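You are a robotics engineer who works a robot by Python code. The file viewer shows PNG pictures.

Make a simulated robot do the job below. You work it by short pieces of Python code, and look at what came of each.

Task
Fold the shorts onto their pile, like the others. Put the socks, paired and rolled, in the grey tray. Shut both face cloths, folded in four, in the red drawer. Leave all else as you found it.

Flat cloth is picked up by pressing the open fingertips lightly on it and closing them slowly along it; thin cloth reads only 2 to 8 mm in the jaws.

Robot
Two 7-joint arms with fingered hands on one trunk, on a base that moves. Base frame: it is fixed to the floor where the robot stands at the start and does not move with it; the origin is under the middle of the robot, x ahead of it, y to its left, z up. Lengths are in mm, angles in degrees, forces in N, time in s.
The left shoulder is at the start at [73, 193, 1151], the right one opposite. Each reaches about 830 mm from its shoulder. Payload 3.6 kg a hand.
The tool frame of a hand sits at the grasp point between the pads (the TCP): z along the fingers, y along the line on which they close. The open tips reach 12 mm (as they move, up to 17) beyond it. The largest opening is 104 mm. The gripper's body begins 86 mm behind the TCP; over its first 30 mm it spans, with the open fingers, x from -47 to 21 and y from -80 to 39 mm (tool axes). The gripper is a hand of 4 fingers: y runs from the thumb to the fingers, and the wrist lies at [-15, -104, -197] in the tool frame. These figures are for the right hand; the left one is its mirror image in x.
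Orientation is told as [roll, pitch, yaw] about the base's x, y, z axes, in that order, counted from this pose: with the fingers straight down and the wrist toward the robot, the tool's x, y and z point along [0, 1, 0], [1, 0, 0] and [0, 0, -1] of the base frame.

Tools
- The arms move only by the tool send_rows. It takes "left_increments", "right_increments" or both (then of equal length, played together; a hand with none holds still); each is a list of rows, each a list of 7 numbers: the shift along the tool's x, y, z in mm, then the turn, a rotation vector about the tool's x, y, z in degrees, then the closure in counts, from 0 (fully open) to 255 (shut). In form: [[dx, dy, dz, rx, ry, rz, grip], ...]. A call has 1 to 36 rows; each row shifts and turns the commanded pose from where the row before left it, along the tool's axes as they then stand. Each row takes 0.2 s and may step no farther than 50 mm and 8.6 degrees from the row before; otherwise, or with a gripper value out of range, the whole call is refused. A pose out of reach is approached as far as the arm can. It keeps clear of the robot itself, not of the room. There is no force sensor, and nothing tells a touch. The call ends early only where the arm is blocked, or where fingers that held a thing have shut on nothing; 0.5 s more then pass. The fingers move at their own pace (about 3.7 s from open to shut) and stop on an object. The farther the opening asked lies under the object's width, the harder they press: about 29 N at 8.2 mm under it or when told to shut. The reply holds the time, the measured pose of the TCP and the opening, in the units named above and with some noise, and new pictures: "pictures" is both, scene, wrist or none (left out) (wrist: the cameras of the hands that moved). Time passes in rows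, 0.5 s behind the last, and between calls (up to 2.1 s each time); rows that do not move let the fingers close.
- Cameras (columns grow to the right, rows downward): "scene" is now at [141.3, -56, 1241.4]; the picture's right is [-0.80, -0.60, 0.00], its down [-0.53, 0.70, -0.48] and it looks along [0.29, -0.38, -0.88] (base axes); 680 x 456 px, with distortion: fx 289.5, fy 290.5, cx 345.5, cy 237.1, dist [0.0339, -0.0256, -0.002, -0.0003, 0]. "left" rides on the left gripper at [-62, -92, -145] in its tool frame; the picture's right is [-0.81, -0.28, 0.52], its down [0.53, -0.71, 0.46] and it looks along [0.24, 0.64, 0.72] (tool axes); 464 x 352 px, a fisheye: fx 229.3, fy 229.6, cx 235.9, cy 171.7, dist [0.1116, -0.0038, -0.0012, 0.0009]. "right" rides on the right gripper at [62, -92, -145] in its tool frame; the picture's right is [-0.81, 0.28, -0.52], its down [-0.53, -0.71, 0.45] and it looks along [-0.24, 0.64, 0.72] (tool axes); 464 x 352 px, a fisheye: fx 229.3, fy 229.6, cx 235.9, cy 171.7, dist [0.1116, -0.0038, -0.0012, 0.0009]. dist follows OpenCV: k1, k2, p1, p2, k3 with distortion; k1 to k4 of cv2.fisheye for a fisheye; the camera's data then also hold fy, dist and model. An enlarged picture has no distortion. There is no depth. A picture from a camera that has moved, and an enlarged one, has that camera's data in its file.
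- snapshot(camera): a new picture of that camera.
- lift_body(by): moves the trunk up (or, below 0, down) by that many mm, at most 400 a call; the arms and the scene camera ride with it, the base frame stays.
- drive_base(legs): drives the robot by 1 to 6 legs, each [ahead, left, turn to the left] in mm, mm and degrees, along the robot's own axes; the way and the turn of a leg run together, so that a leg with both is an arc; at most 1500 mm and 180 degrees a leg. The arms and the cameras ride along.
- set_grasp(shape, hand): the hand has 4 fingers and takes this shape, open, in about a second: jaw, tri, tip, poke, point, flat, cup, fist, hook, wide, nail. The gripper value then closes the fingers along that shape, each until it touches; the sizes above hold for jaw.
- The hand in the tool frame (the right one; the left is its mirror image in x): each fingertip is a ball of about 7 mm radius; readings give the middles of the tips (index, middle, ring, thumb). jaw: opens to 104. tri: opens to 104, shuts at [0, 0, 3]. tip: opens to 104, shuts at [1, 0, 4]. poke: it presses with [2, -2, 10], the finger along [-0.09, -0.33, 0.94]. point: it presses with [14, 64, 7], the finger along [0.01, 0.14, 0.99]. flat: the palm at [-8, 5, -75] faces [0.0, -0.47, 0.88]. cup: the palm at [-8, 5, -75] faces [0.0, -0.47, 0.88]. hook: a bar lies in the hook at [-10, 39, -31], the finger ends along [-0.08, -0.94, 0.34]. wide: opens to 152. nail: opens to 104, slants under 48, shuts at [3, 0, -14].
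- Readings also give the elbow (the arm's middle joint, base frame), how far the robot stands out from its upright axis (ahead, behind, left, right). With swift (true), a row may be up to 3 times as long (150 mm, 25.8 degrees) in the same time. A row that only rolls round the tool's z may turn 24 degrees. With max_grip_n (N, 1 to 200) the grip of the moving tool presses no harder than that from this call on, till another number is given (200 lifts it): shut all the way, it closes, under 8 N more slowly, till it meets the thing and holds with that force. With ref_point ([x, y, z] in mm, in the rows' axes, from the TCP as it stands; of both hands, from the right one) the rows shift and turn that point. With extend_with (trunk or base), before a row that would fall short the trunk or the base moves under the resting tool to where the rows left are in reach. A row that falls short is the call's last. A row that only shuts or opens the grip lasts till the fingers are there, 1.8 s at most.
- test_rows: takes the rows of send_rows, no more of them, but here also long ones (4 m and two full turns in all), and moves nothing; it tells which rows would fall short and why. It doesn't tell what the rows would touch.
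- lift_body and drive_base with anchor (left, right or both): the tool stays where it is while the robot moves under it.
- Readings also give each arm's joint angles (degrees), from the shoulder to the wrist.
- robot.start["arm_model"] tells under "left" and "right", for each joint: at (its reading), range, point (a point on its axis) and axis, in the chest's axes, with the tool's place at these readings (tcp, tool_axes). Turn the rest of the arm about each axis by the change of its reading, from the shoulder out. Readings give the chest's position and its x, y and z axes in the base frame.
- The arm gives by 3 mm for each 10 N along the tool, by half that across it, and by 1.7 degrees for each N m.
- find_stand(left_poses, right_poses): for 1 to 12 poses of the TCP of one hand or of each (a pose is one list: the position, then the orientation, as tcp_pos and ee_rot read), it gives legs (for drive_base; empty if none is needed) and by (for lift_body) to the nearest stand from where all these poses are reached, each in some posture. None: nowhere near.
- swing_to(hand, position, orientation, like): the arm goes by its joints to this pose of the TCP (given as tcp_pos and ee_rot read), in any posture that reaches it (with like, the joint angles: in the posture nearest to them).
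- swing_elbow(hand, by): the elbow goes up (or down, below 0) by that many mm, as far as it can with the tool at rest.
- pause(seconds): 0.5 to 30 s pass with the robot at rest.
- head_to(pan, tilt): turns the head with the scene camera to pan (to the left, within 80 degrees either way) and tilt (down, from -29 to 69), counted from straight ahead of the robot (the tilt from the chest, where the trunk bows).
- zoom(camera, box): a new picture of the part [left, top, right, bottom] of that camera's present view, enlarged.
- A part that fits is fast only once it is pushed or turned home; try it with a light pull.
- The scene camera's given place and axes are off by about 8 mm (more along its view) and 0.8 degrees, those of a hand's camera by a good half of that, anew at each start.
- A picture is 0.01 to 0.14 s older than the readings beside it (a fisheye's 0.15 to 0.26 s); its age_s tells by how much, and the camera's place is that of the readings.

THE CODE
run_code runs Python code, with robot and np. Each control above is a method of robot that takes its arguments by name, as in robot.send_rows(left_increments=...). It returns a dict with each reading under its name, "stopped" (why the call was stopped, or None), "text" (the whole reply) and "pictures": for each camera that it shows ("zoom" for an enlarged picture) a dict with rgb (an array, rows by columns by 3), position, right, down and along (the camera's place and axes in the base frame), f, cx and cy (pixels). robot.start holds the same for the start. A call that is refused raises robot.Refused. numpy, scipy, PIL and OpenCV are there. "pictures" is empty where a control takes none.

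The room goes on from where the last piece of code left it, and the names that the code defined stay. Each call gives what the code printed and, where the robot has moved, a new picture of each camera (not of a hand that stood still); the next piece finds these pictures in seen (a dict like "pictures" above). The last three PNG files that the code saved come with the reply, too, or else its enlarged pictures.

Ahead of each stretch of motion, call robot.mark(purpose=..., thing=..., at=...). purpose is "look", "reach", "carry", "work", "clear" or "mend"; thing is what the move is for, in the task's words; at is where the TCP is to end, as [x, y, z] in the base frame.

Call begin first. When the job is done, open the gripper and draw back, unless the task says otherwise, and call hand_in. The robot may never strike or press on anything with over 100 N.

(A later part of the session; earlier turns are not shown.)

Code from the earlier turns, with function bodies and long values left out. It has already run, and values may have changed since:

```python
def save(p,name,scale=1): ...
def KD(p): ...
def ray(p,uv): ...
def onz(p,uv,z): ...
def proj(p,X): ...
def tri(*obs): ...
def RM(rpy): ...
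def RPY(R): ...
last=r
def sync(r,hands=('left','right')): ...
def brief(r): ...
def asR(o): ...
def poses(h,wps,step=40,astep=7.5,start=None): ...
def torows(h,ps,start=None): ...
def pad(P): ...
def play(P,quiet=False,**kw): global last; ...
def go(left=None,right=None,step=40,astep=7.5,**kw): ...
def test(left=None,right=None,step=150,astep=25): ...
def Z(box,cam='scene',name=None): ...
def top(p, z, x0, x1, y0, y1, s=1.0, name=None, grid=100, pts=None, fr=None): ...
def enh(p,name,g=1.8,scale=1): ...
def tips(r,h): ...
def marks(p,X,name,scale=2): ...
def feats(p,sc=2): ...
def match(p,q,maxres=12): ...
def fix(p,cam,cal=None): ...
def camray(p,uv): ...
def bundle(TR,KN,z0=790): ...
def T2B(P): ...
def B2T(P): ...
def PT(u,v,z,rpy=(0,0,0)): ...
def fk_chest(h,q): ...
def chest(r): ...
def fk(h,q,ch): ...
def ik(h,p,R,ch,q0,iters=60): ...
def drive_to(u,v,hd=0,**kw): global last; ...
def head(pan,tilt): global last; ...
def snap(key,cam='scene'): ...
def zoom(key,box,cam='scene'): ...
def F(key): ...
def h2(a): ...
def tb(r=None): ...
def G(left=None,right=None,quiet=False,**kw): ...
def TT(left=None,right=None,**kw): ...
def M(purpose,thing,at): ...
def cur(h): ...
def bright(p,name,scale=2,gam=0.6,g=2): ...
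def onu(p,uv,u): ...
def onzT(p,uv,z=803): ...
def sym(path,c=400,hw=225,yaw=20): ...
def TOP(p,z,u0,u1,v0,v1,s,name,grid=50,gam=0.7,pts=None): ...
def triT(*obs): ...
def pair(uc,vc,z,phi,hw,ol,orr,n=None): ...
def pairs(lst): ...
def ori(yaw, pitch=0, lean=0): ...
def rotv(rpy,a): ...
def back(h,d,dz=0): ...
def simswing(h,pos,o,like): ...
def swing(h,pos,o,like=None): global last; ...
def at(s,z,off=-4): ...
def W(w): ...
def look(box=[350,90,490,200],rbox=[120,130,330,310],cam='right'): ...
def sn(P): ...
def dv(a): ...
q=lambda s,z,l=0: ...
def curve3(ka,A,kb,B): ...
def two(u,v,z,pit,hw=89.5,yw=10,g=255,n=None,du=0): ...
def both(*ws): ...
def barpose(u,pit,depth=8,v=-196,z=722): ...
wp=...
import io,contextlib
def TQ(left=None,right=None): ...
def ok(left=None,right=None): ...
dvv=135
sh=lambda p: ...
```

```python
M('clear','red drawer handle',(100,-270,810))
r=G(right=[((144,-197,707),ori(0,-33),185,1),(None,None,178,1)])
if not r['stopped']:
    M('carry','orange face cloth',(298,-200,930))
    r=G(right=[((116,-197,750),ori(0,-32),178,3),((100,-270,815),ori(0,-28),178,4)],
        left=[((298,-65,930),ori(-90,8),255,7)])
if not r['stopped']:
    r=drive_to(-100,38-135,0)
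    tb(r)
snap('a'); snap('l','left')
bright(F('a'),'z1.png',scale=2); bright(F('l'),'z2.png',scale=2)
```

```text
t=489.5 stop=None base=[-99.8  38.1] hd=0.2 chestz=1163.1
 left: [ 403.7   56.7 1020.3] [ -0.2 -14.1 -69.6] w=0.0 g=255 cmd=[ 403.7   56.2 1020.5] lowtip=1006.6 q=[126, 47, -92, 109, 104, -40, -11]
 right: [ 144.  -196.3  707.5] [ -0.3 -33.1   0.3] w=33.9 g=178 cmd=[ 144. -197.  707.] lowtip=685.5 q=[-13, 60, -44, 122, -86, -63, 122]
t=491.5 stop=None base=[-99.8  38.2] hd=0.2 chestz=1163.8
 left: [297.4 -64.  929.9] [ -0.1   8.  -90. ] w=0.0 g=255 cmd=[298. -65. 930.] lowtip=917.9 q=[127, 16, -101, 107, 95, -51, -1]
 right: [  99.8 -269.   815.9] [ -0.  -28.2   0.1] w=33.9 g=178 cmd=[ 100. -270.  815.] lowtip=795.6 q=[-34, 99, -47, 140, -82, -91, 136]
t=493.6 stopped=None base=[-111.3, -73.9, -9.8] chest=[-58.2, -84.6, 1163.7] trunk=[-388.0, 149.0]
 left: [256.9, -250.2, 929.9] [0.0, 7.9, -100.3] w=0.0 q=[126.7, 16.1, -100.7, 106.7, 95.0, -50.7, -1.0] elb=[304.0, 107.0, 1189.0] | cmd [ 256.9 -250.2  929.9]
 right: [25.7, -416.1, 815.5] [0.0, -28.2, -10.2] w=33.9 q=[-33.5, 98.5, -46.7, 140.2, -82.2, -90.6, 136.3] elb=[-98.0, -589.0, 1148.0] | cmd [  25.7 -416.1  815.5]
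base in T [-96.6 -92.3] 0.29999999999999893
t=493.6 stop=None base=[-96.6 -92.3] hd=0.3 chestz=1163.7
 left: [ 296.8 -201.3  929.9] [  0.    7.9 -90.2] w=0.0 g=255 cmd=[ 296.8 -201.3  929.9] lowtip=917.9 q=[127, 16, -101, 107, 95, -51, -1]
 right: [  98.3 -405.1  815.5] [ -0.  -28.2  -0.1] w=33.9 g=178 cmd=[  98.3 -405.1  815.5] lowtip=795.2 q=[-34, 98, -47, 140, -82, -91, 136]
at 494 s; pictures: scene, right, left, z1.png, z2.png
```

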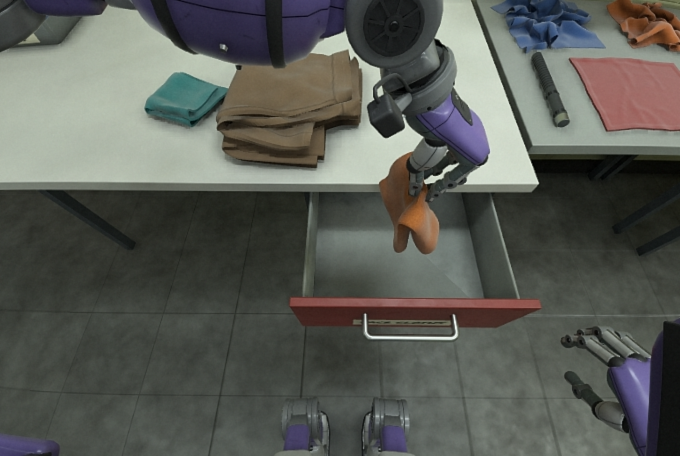

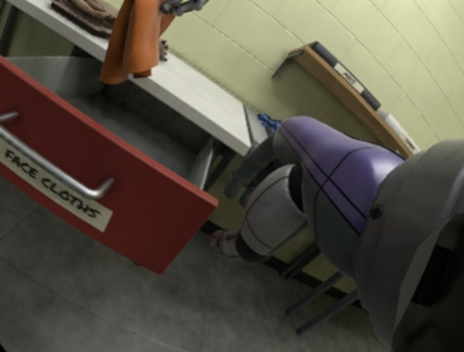

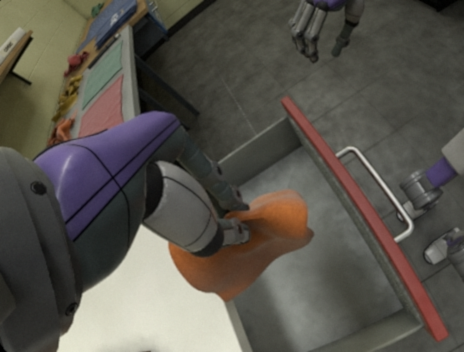

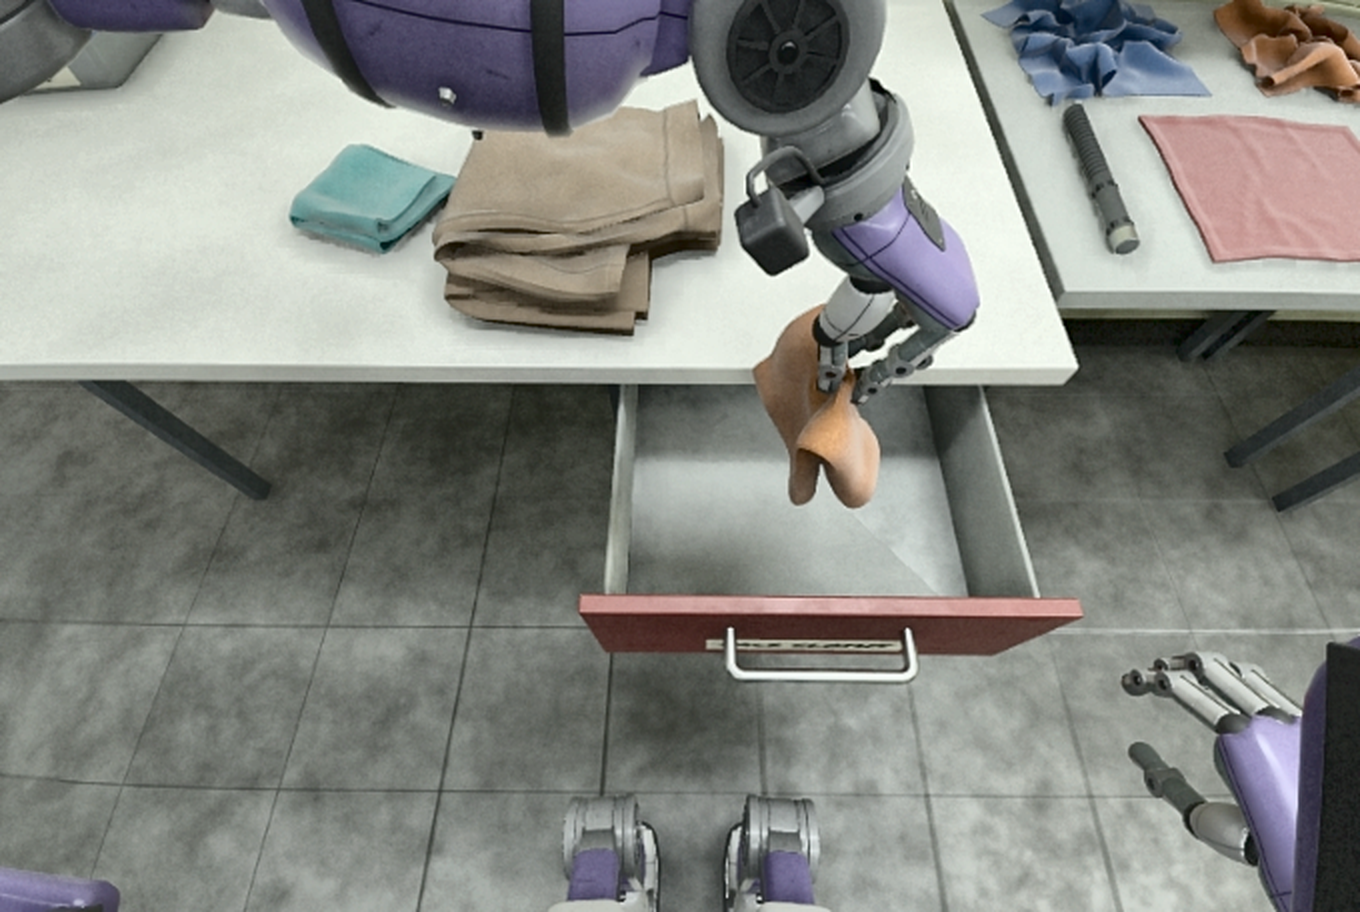

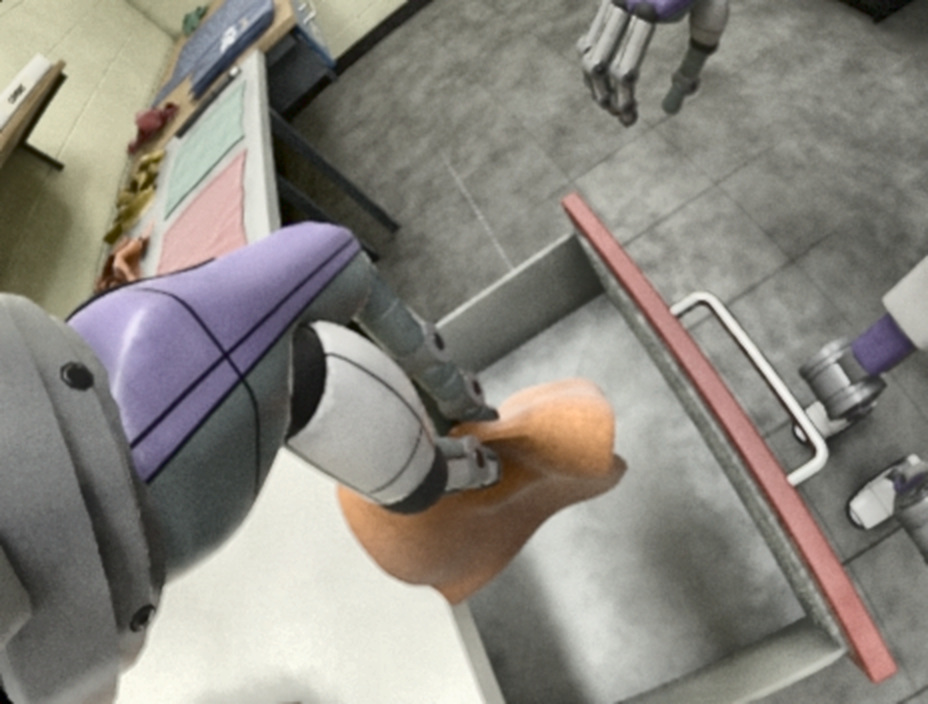

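```python
l=F('l'); a=F('a')
print('front top R',triT(('a',h2((1081,615))),('l',h2((574,195)))),'L',triT(('a',h2((581,612))),('l',h2((895,672)))))
for uu in (192,196,200):
    print(uu,'floor FR',onu(l,h2((607,292)),uu),'floor FL',onu(l,h2((808,615)),uu),'wall top R',onu(l,h2((577,232)),uu),'wall top L',onu(l,h2((845,650)),uu))
for zz in (615,625,635):
    print(zz,'sceneR',onzT(a,h2((926,386)),zz),onzT(a,h2((968,596)),zz),'leftcamR',onzT(l,h2((478,373)),zz),onzT(l,h2((607,292)),zz),'sceneL',onzT(a,h2((638,386)),zz),onzT(a,h2((628,594)),zz))
snap('r','right'); zoom('zr',[60,0,220,120],'right'); bright(F('zr'),'z2.png',scale=2)
zoom('zs',[350,140,470,270]); bright(F('zs'),'z1.png',scale=2)
```

```text
[ 183.7 -417.   765.2] [0.0, 0.0]
[183.    1.3 762.7] [0.9, 0.9]
front top R [ 183.7 -417.   765.2] L [183.    1.3 762.7]
192 floor FR [ 192.  -462.4  504.5] floor FL [192.   14.  476.8] wall top R [ 192.  -454.6  668.7] wall top L [192.   11.6 652.2]
196 floor FR [ 196.  -432.3  557.6] floor FL [196.    0.7 532.4] wall top R [ 196.  -425.2  706.8] wall top L [196.   -1.5 691.8]
200 floor FR [ 200.  -402.1  610.7] floor FL [200.  -12.6 588. ] wall top R [ 200.  -395.7  744.9] wall top L [200.  -14.6 731.4]
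615 sceneR [ 527.6 -402.8  615. ] [ 242.4 -398.8  615. ] leftcamR [ 382.2 -403.1  615. ] [ 200.3 -399.6  615. ] sceneL [525.5 -17.  615. ] [240.8 -20.9 615. ]
625 sceneR [ 520.2 -398.   625. ] [ 239.5 -394.   625. ] leftcamR [ 379.1 -397.3  625. ] [ 201.1 -394.   625. ] sceneL [518.1 -18.3 625. ] [237.9 -22.1 625. ]
635 sceneR [ 512.8 -393.1  635. ] [ 236.6 -389.3  635. ] leftcamR [ 376.  -391.6  635. ] [ 201.8 -388.3  635. ] sceneL [510.8 -19.5 635. ] [235.  -23.2 635. ]
at 495 s; pictures: z2.png, z1.png
```

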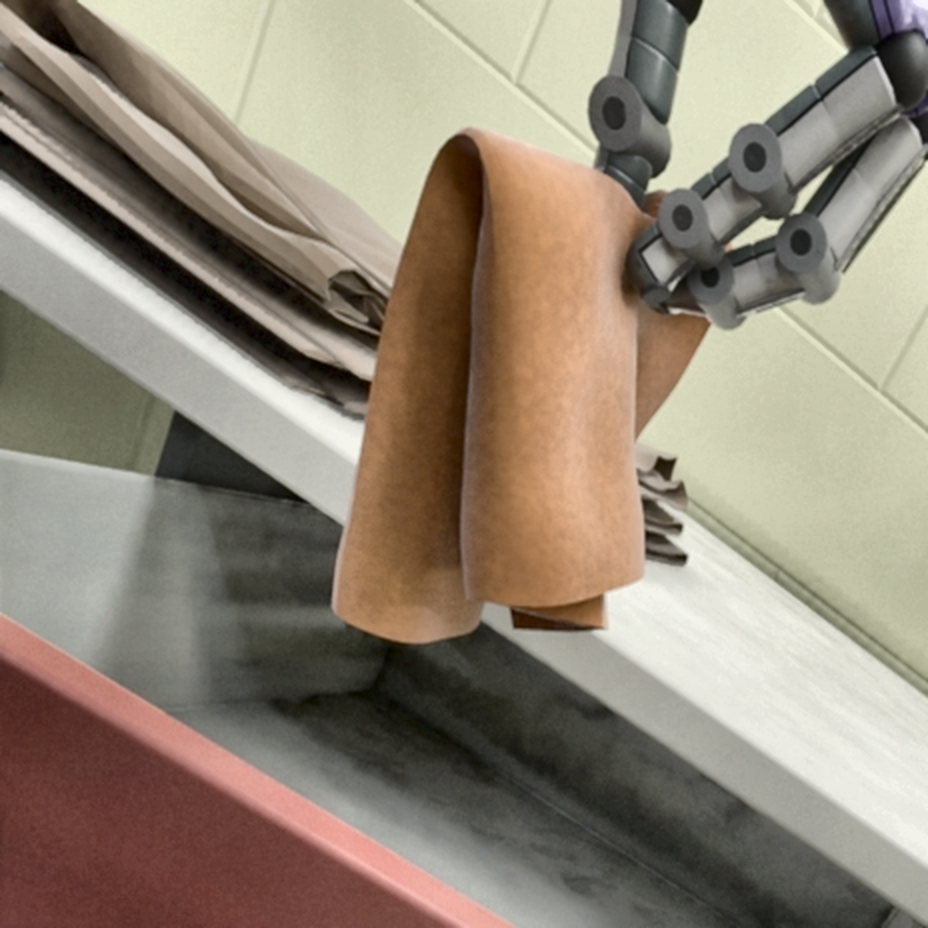

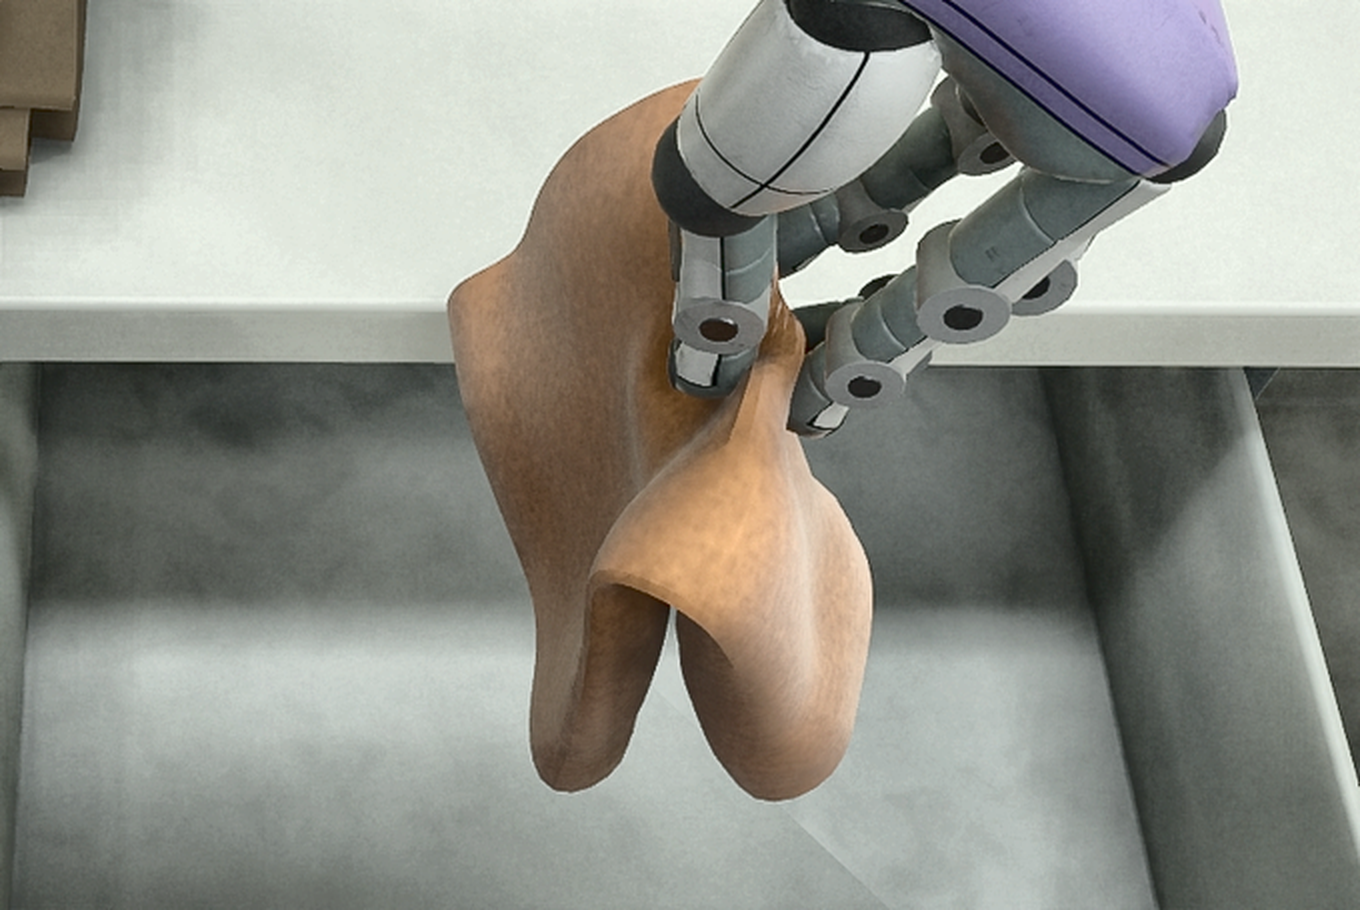

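```python
wp=[((298,-190,800),ori(-90,12),255,4),((298,-198,772),ori(-90,14),255,1),((298,-232,742),ori(-90,14),255,2),((298,-282,705),ori(-90,11),255,3),((298,-322,656),ori(-90,4),255,3)]
if ok(left=[w[:3] for w in wp]):
    M('carry','orange face cloth',(298,-322,656))
    r=G(left=wp)
    zoom('zs',[330,170,510,310]); bright(F('zs'),'z1.png',scale=2)
    snap('l','left'); bright(F('l'),'z2.png',scale=2)
else: print('no')
```

```text
t=498.5 stop=None base=[-96.7 -92.5] hd=0.3 chestz=1163.6
 left: [ 297.7 -321.6  657.1] [ -0.2   4.3 -90.1] w=0.0 g=255 cmd=[ 298. -322.  656.] lowtip=645.3 q=[82, -10, -96, 56, 71, -41, -25]
 right: [  98.2 -405.1  815.7] [ -0.1 -28.3  -0.1] w=33.9 g=178 cmd=[  98.3 -405.1  815.5] lowtip=795.4 q=[-34, 98, -47, 140, -82, -91, 136]
at 499 s; pictures: scene, left, z1.png, z2.png
```

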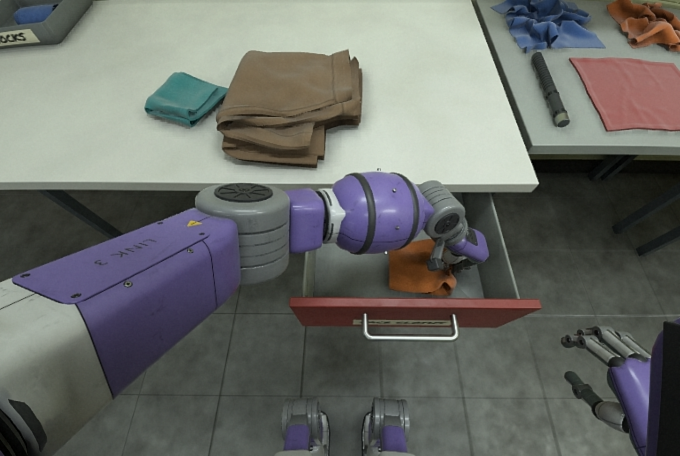

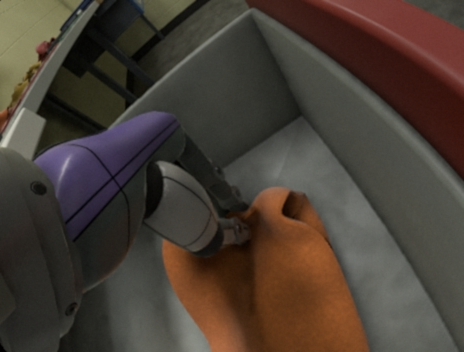

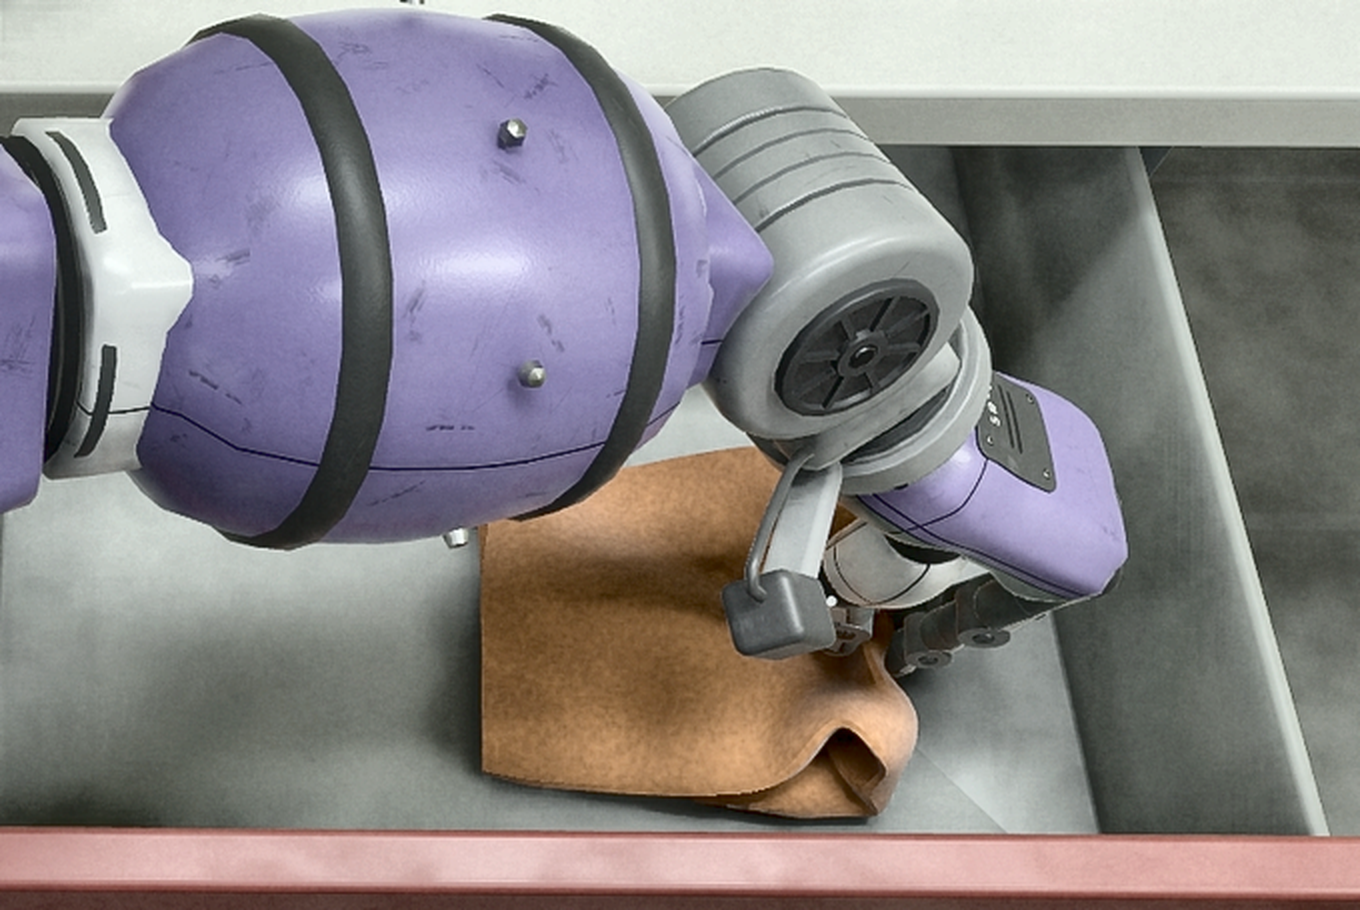

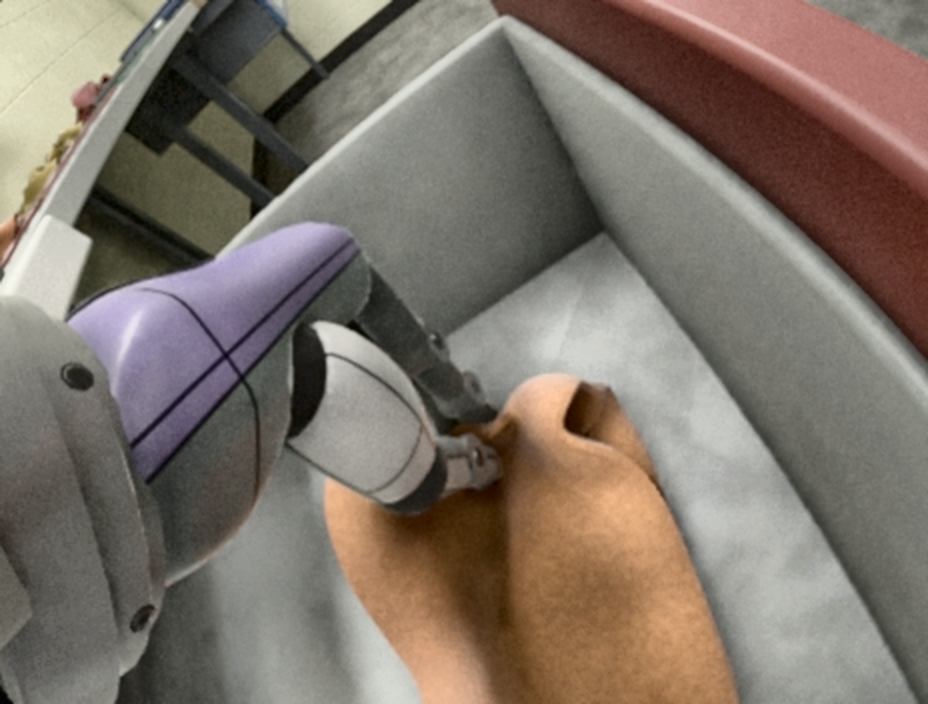

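```python
l=F('l')
for zz in (615,620,625,630): print(zz,onzT(l,h2((604,232)),zz))
M('clear','orange face cloth',(298,-300,800))
r=G(left=[((298,-326,653),ori(-90,3),215,1),(None,None,180,1),((298,-329,700),ori(-90,0),180,3),((298,-300,800),ori(-86,-6),170,3)])
zoom('zs',[330,170,510,310]); bright(F('zs'),'z1.png',scale=2)
snap('l','left'); bright(F('l'),'z2.png',scale=2)
```

```text
615 [ 204.4 -402.3  615. ]
620 [ 205.2 -398.2  620. ]
625 [ 206.1 -394.1  625. ]
630 [ 206.9 -389.9  630. ]
t=501.2 stop=None base=[-96.7 -92.6] hd=0.3 chestz=1163.6
 left: [ 298.1 -300.6  800.6] [  0.   -6.1 -86.3] w=35.1 g=170 cmd=[ 298. -300.  800.] lowtip=788.9 q=[89, 7, -86, 92, 63, -47, -4]
 right: [  98.2 -405.4  815.5] [  0.  -28.3  -0.2] w=33.9 g=178 cmd=[  98.3 -405.1  815.5] lowtip=795.2 q=[-34, 98, -47, 140, -82, -91, 136]
at 501 s; pictures: scene, left, z1.png, z2.png
```

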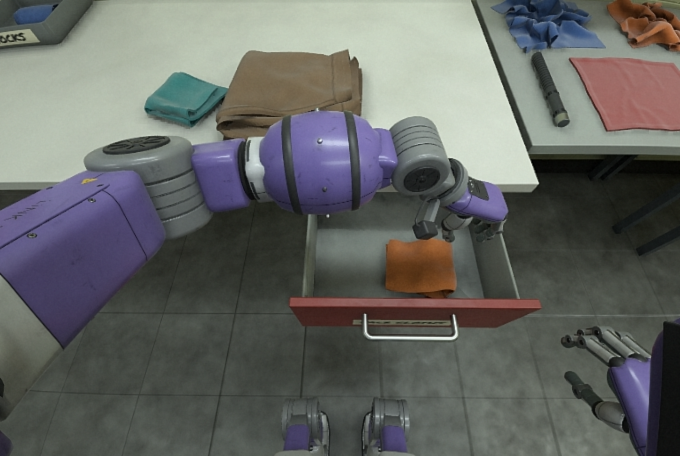

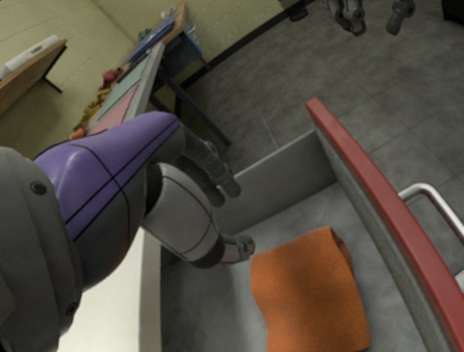

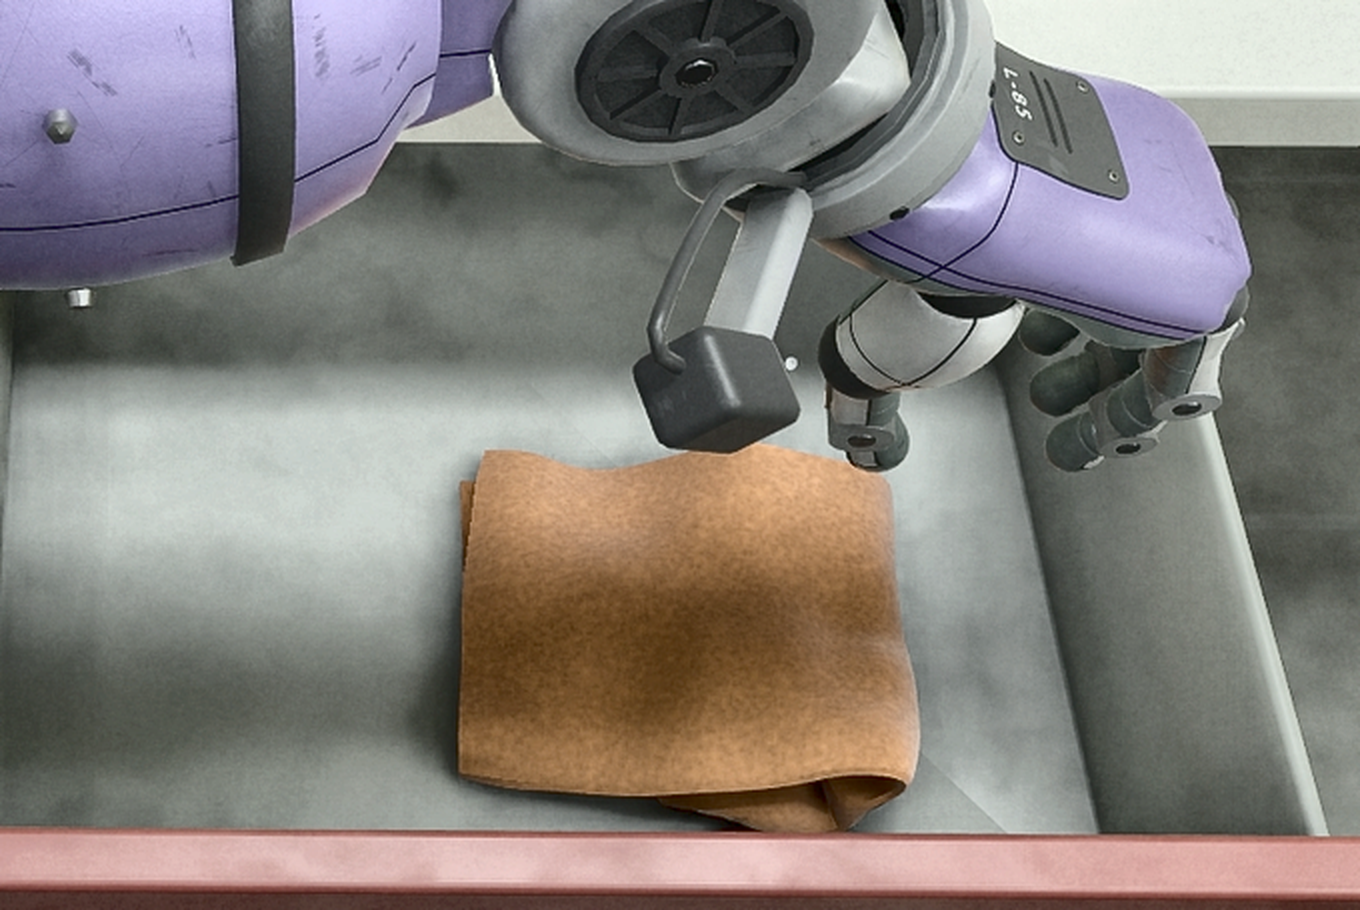

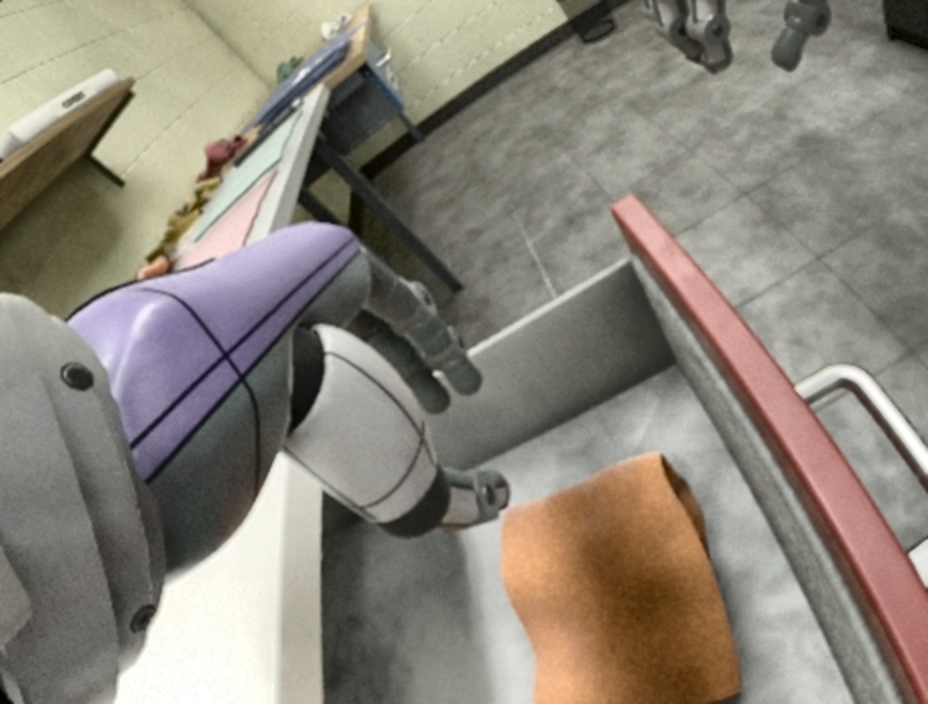

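```python
zoom('zs',[375,230,470,305]); bright(F('zs'),'z1.png',scale=2)
zoom('zl',[230,200,400,352],'left'); bright(F('zl'),'z2.png',scale=2)
TOP(F('zs'),645,220,400,-370,-150,4,'z3.png',grid=20)
```

```text
at 501 s; pictures: z1.png, z2.png, z3.png
```

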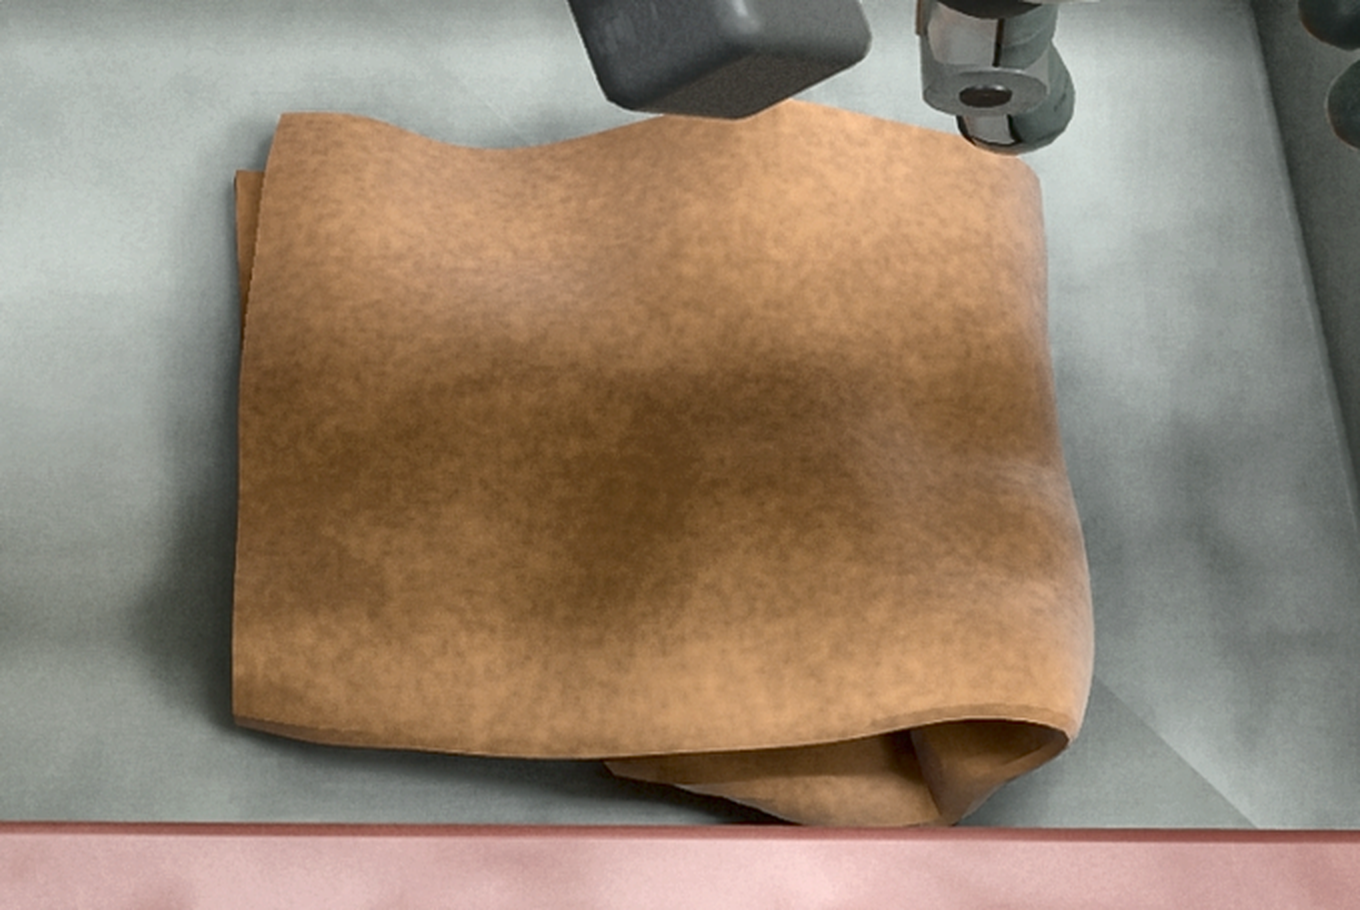

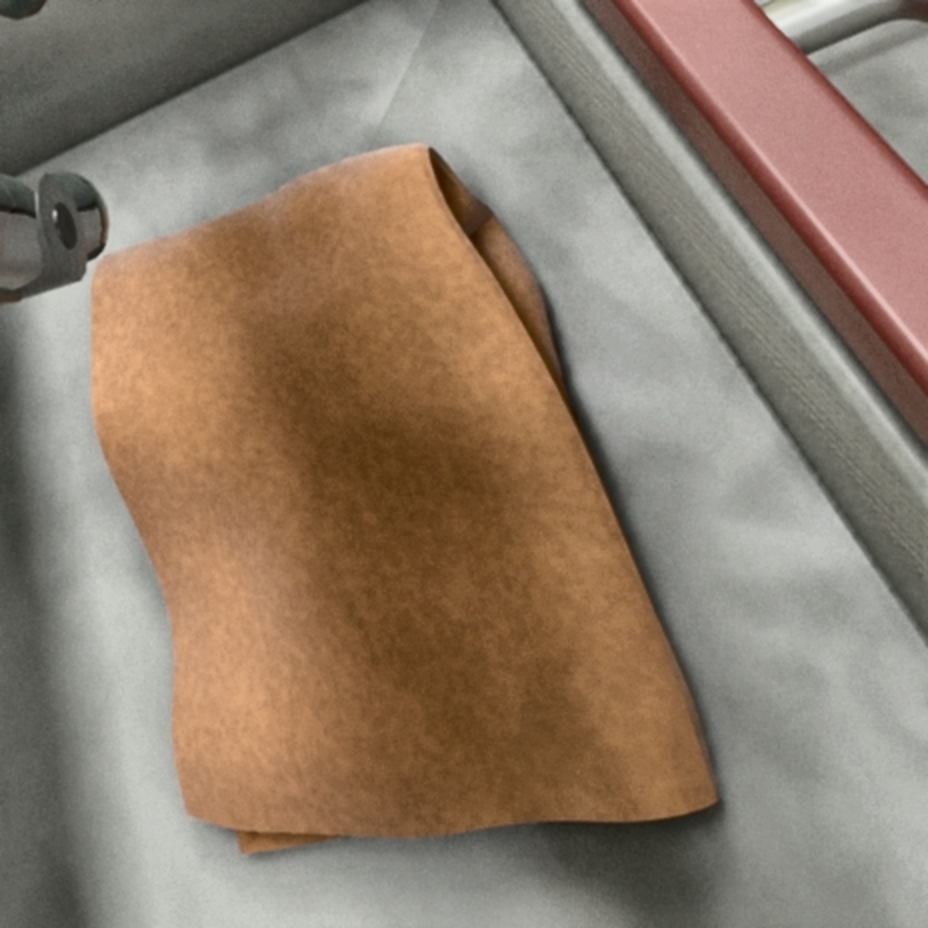

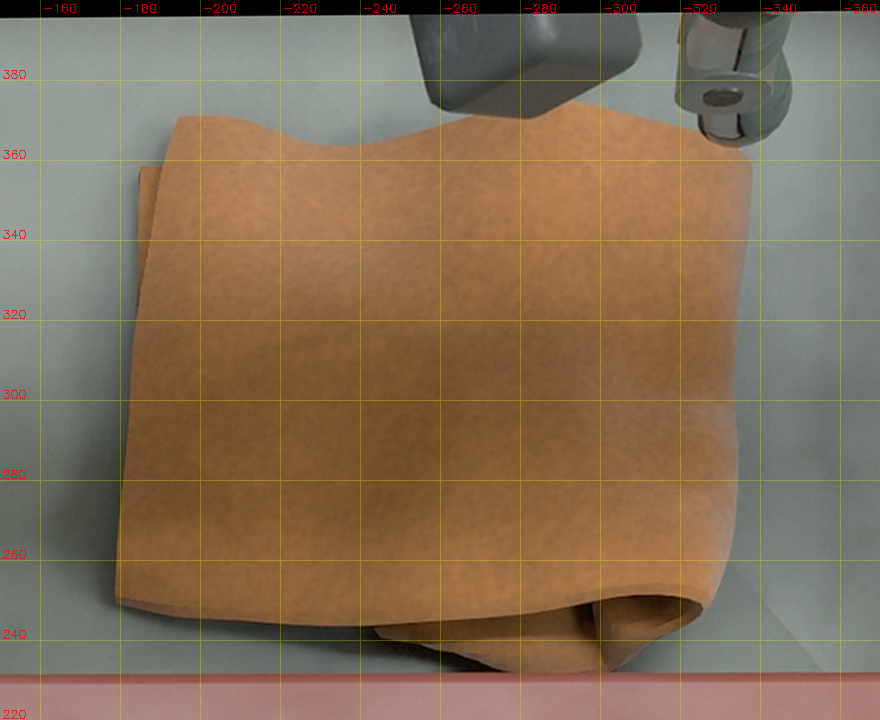

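```python
for nm,a,b in [('near corner',(234,718),(718,800)),('far corner',(281,115),(188,812)),('inner far',(237,172),(243,852)),('nose near top',(1068,738),(430,148)),('lower nose near',(940,815),(492,215))]:
    print(nm); triT(('zs',h2(a)),('zl',h2(b)))
poly=[(188,812),(230,827),(300,833),(400,837),(460,832),(520,823),(600,821),(680,818),(718,800)]
r_=curve3('zs',[(268,170),(252,260),(242,350),(238,450),(235,550),(233,650)],'zl',poly)
print(r_)
for zz in (628,635,642): print(onzT(F('zs'),h2((605,763)),zz))
```

```text
near corner
[ 258.1 -181.2  622.8] [0.9, 0.9]
far corner
[ 383.6 -198.2  621.5] [0.9, 0.9]
inner far
[ 371.  -188.7  620.9] [0.8, 0.8]
nose near top
[ 244.5 -321.3  656.4] [0.0, 0.0]
lower nose near
[ 239.5 -307.6  626.4] [0.2, 0.2]
(ka, A, kb, B)
(268, 170) [ 364.2 -193.   633.8] 0.0
(252, 260) [ 345.8 -189.1  631.9] 0.0
(242, 350) [ 326.  -185.8  633.9] 0.1
(238, 450) [ 306.5 -184.2  632. ] 0.1
(235, 550) [ 285.8 -182.3  634.3] 0.0
(233, 650) [ 265.1 -180.2  638.7] 0.0
[[ 364.2 -193.   633.8]
 [ 345.8 -189.1  631.9]
 [ 326.  -185.8  633.9]
 [ 306.5 -184.2  632. ]
 [ 285.8 -182.3  634.3]
 [ 265.1 -180.2  638.7]]
[ 248.  -247.8  628. ]
[ 245.9 -246.1  635. ]
[ 243.7 -244.4  642. ]
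at 501 s; pictures: none, as the robot has not moved
```

```python
wp=[((305,-205,690),ori(-92,-8),155,5),((305,-201,650),ori(-92,-8),155,2),((305,-201,635),ori(-92,-8),155,2),((304.5,-214,633),ori(-92,-8),255,7),(None,None,255,1)]
if ok(left=[w[:3] for w in wp[:4]]):
    M('mend','orange face cloth',(305,-214,633))
    r=G(left=wp)
    print(r['left_fingertips'])
    zoom('zs',[360,215,480,305]); bright(F('zs'),'z1.png',scale=2)
    zoom('zl',[150,150,350,330],'left'); bright(F('zl'),'z2.png',scale=2)
else: print('no')
```

```text
t=505.1 stop=None base=[-96.7 -92.6] hd=0.3 chestz=1163.9
 left: [ 304.3 -216.5  639.6] [  0.2  -8.5 -91.8] w=2.9 g=255 cmd=[ 304.5 -214.   633. ] lowtip=628.4 q=[75, 14, -90, 73, 86, -32, -50]
 right: [  97.6 -405.2  815.7] [ -0.1 -28.3  -0.1] w=33.9 g=178 cmd=[  98.3 -405.1  815.5] lowtip=795.4 q=[-34, 98, -47, 140, -82, -91, 136]
[[-5.8, 7.1, 4.9], [10.7, 9.7, 2.8], [28.6, 4.5, 0.4], [1.8, -9.9, 2.8]]
at 505 s; pictures: scene, left, z1.png, z2.png
```

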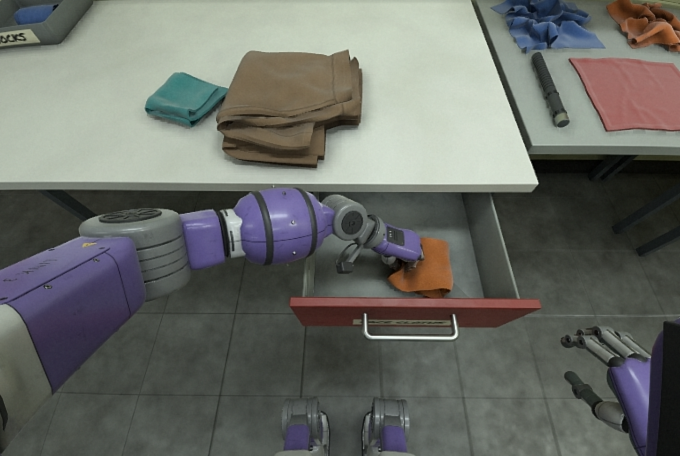

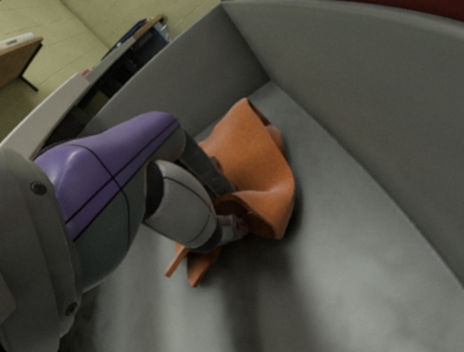

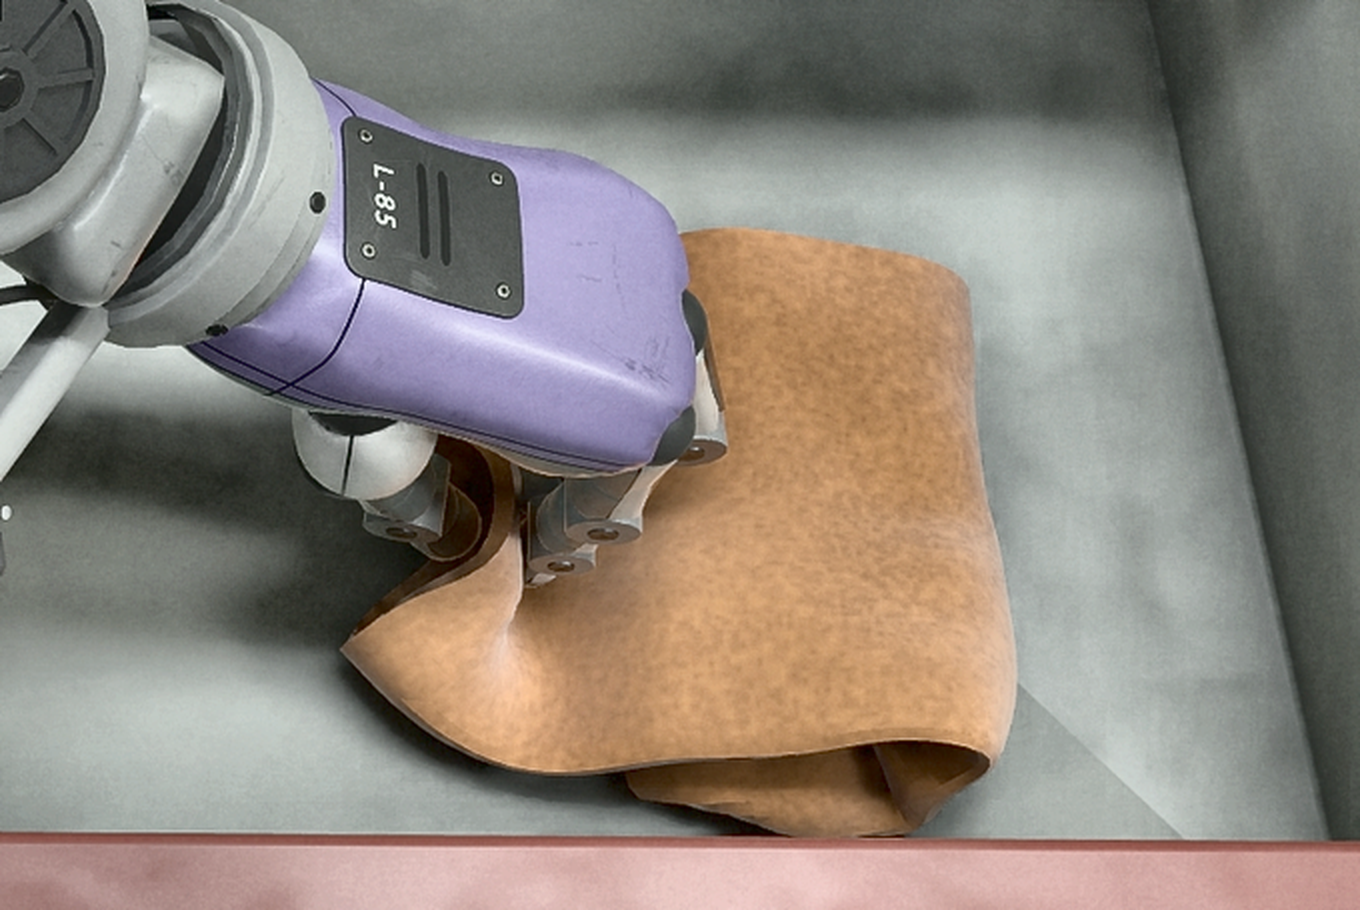

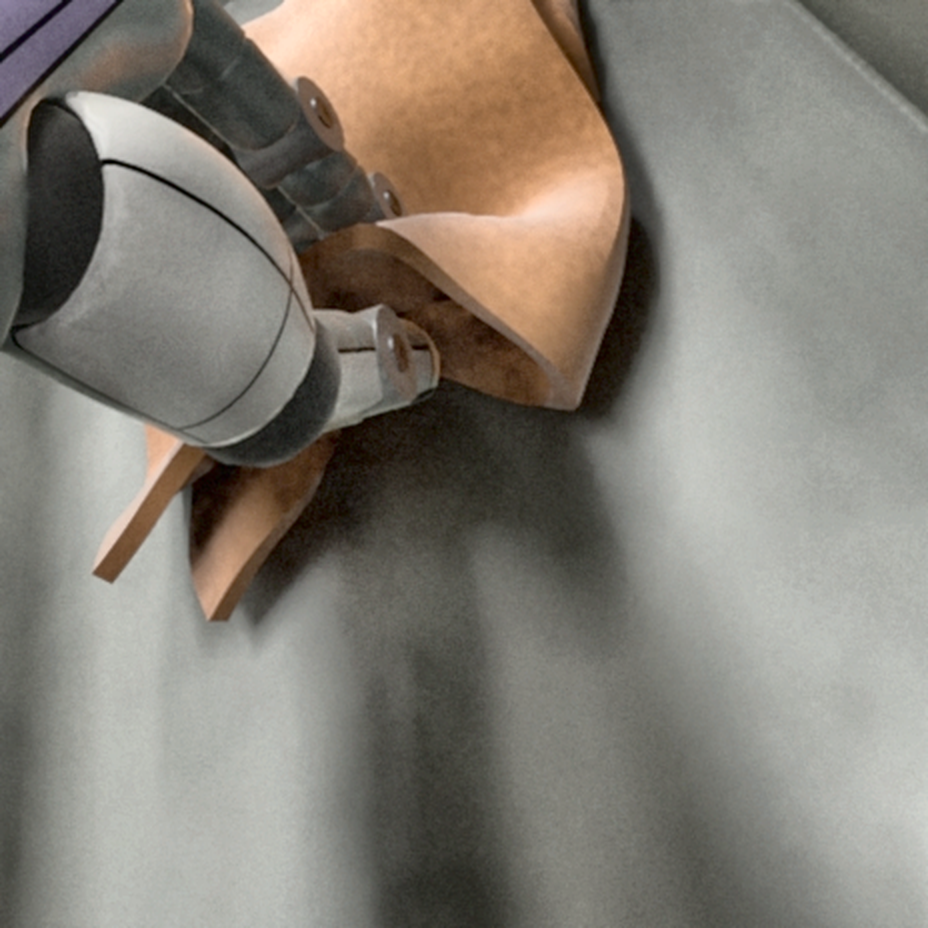

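```python
M('mend','orange face cloth',(305,-262,705))
r=G(left=[((305,-222,660),ori(-92,-8),255,2),((305,-262,705),ori(-92,-6),255,4)])
print(r['left_fingertips'])
zoom('zs',[365,215,485,305]); bright(F('zs'),'z1.png',scale=2)
zoom('zl',[150,150,360,352],'left'); bright(F('zl'),'z2.png',scale=2)
```

```text
t=507.0 stop=None base=[-96.7 -92.6] hd=0.3 chestz=1163.8
 left: [ 304.6 -262.2  705.5] [  0.   -5.9 -92. ] w=0.0 g=255 cmd=[ 305. -262.  705.] lowtip=694.7 q=[83, 10, -92, 80, 76, -37, -29]
 right: [  98.2 -405.4  815.6] [ -0.  -28.3  -0.1] w=33.9 g=178 cmd=[  98.3 -405.1  815.5] lowtip=795.3 q=[-34, 98, -47, 140, -82, -91, 136]
[[-6.8, 6.0, 4.4], [11.4, 9.2, 2.9], [27.8, 1.9, 1.0], [1.1, -8.9, 2.9]]
at 507 s; pictures: scene, left, z1.png, z2.png
```

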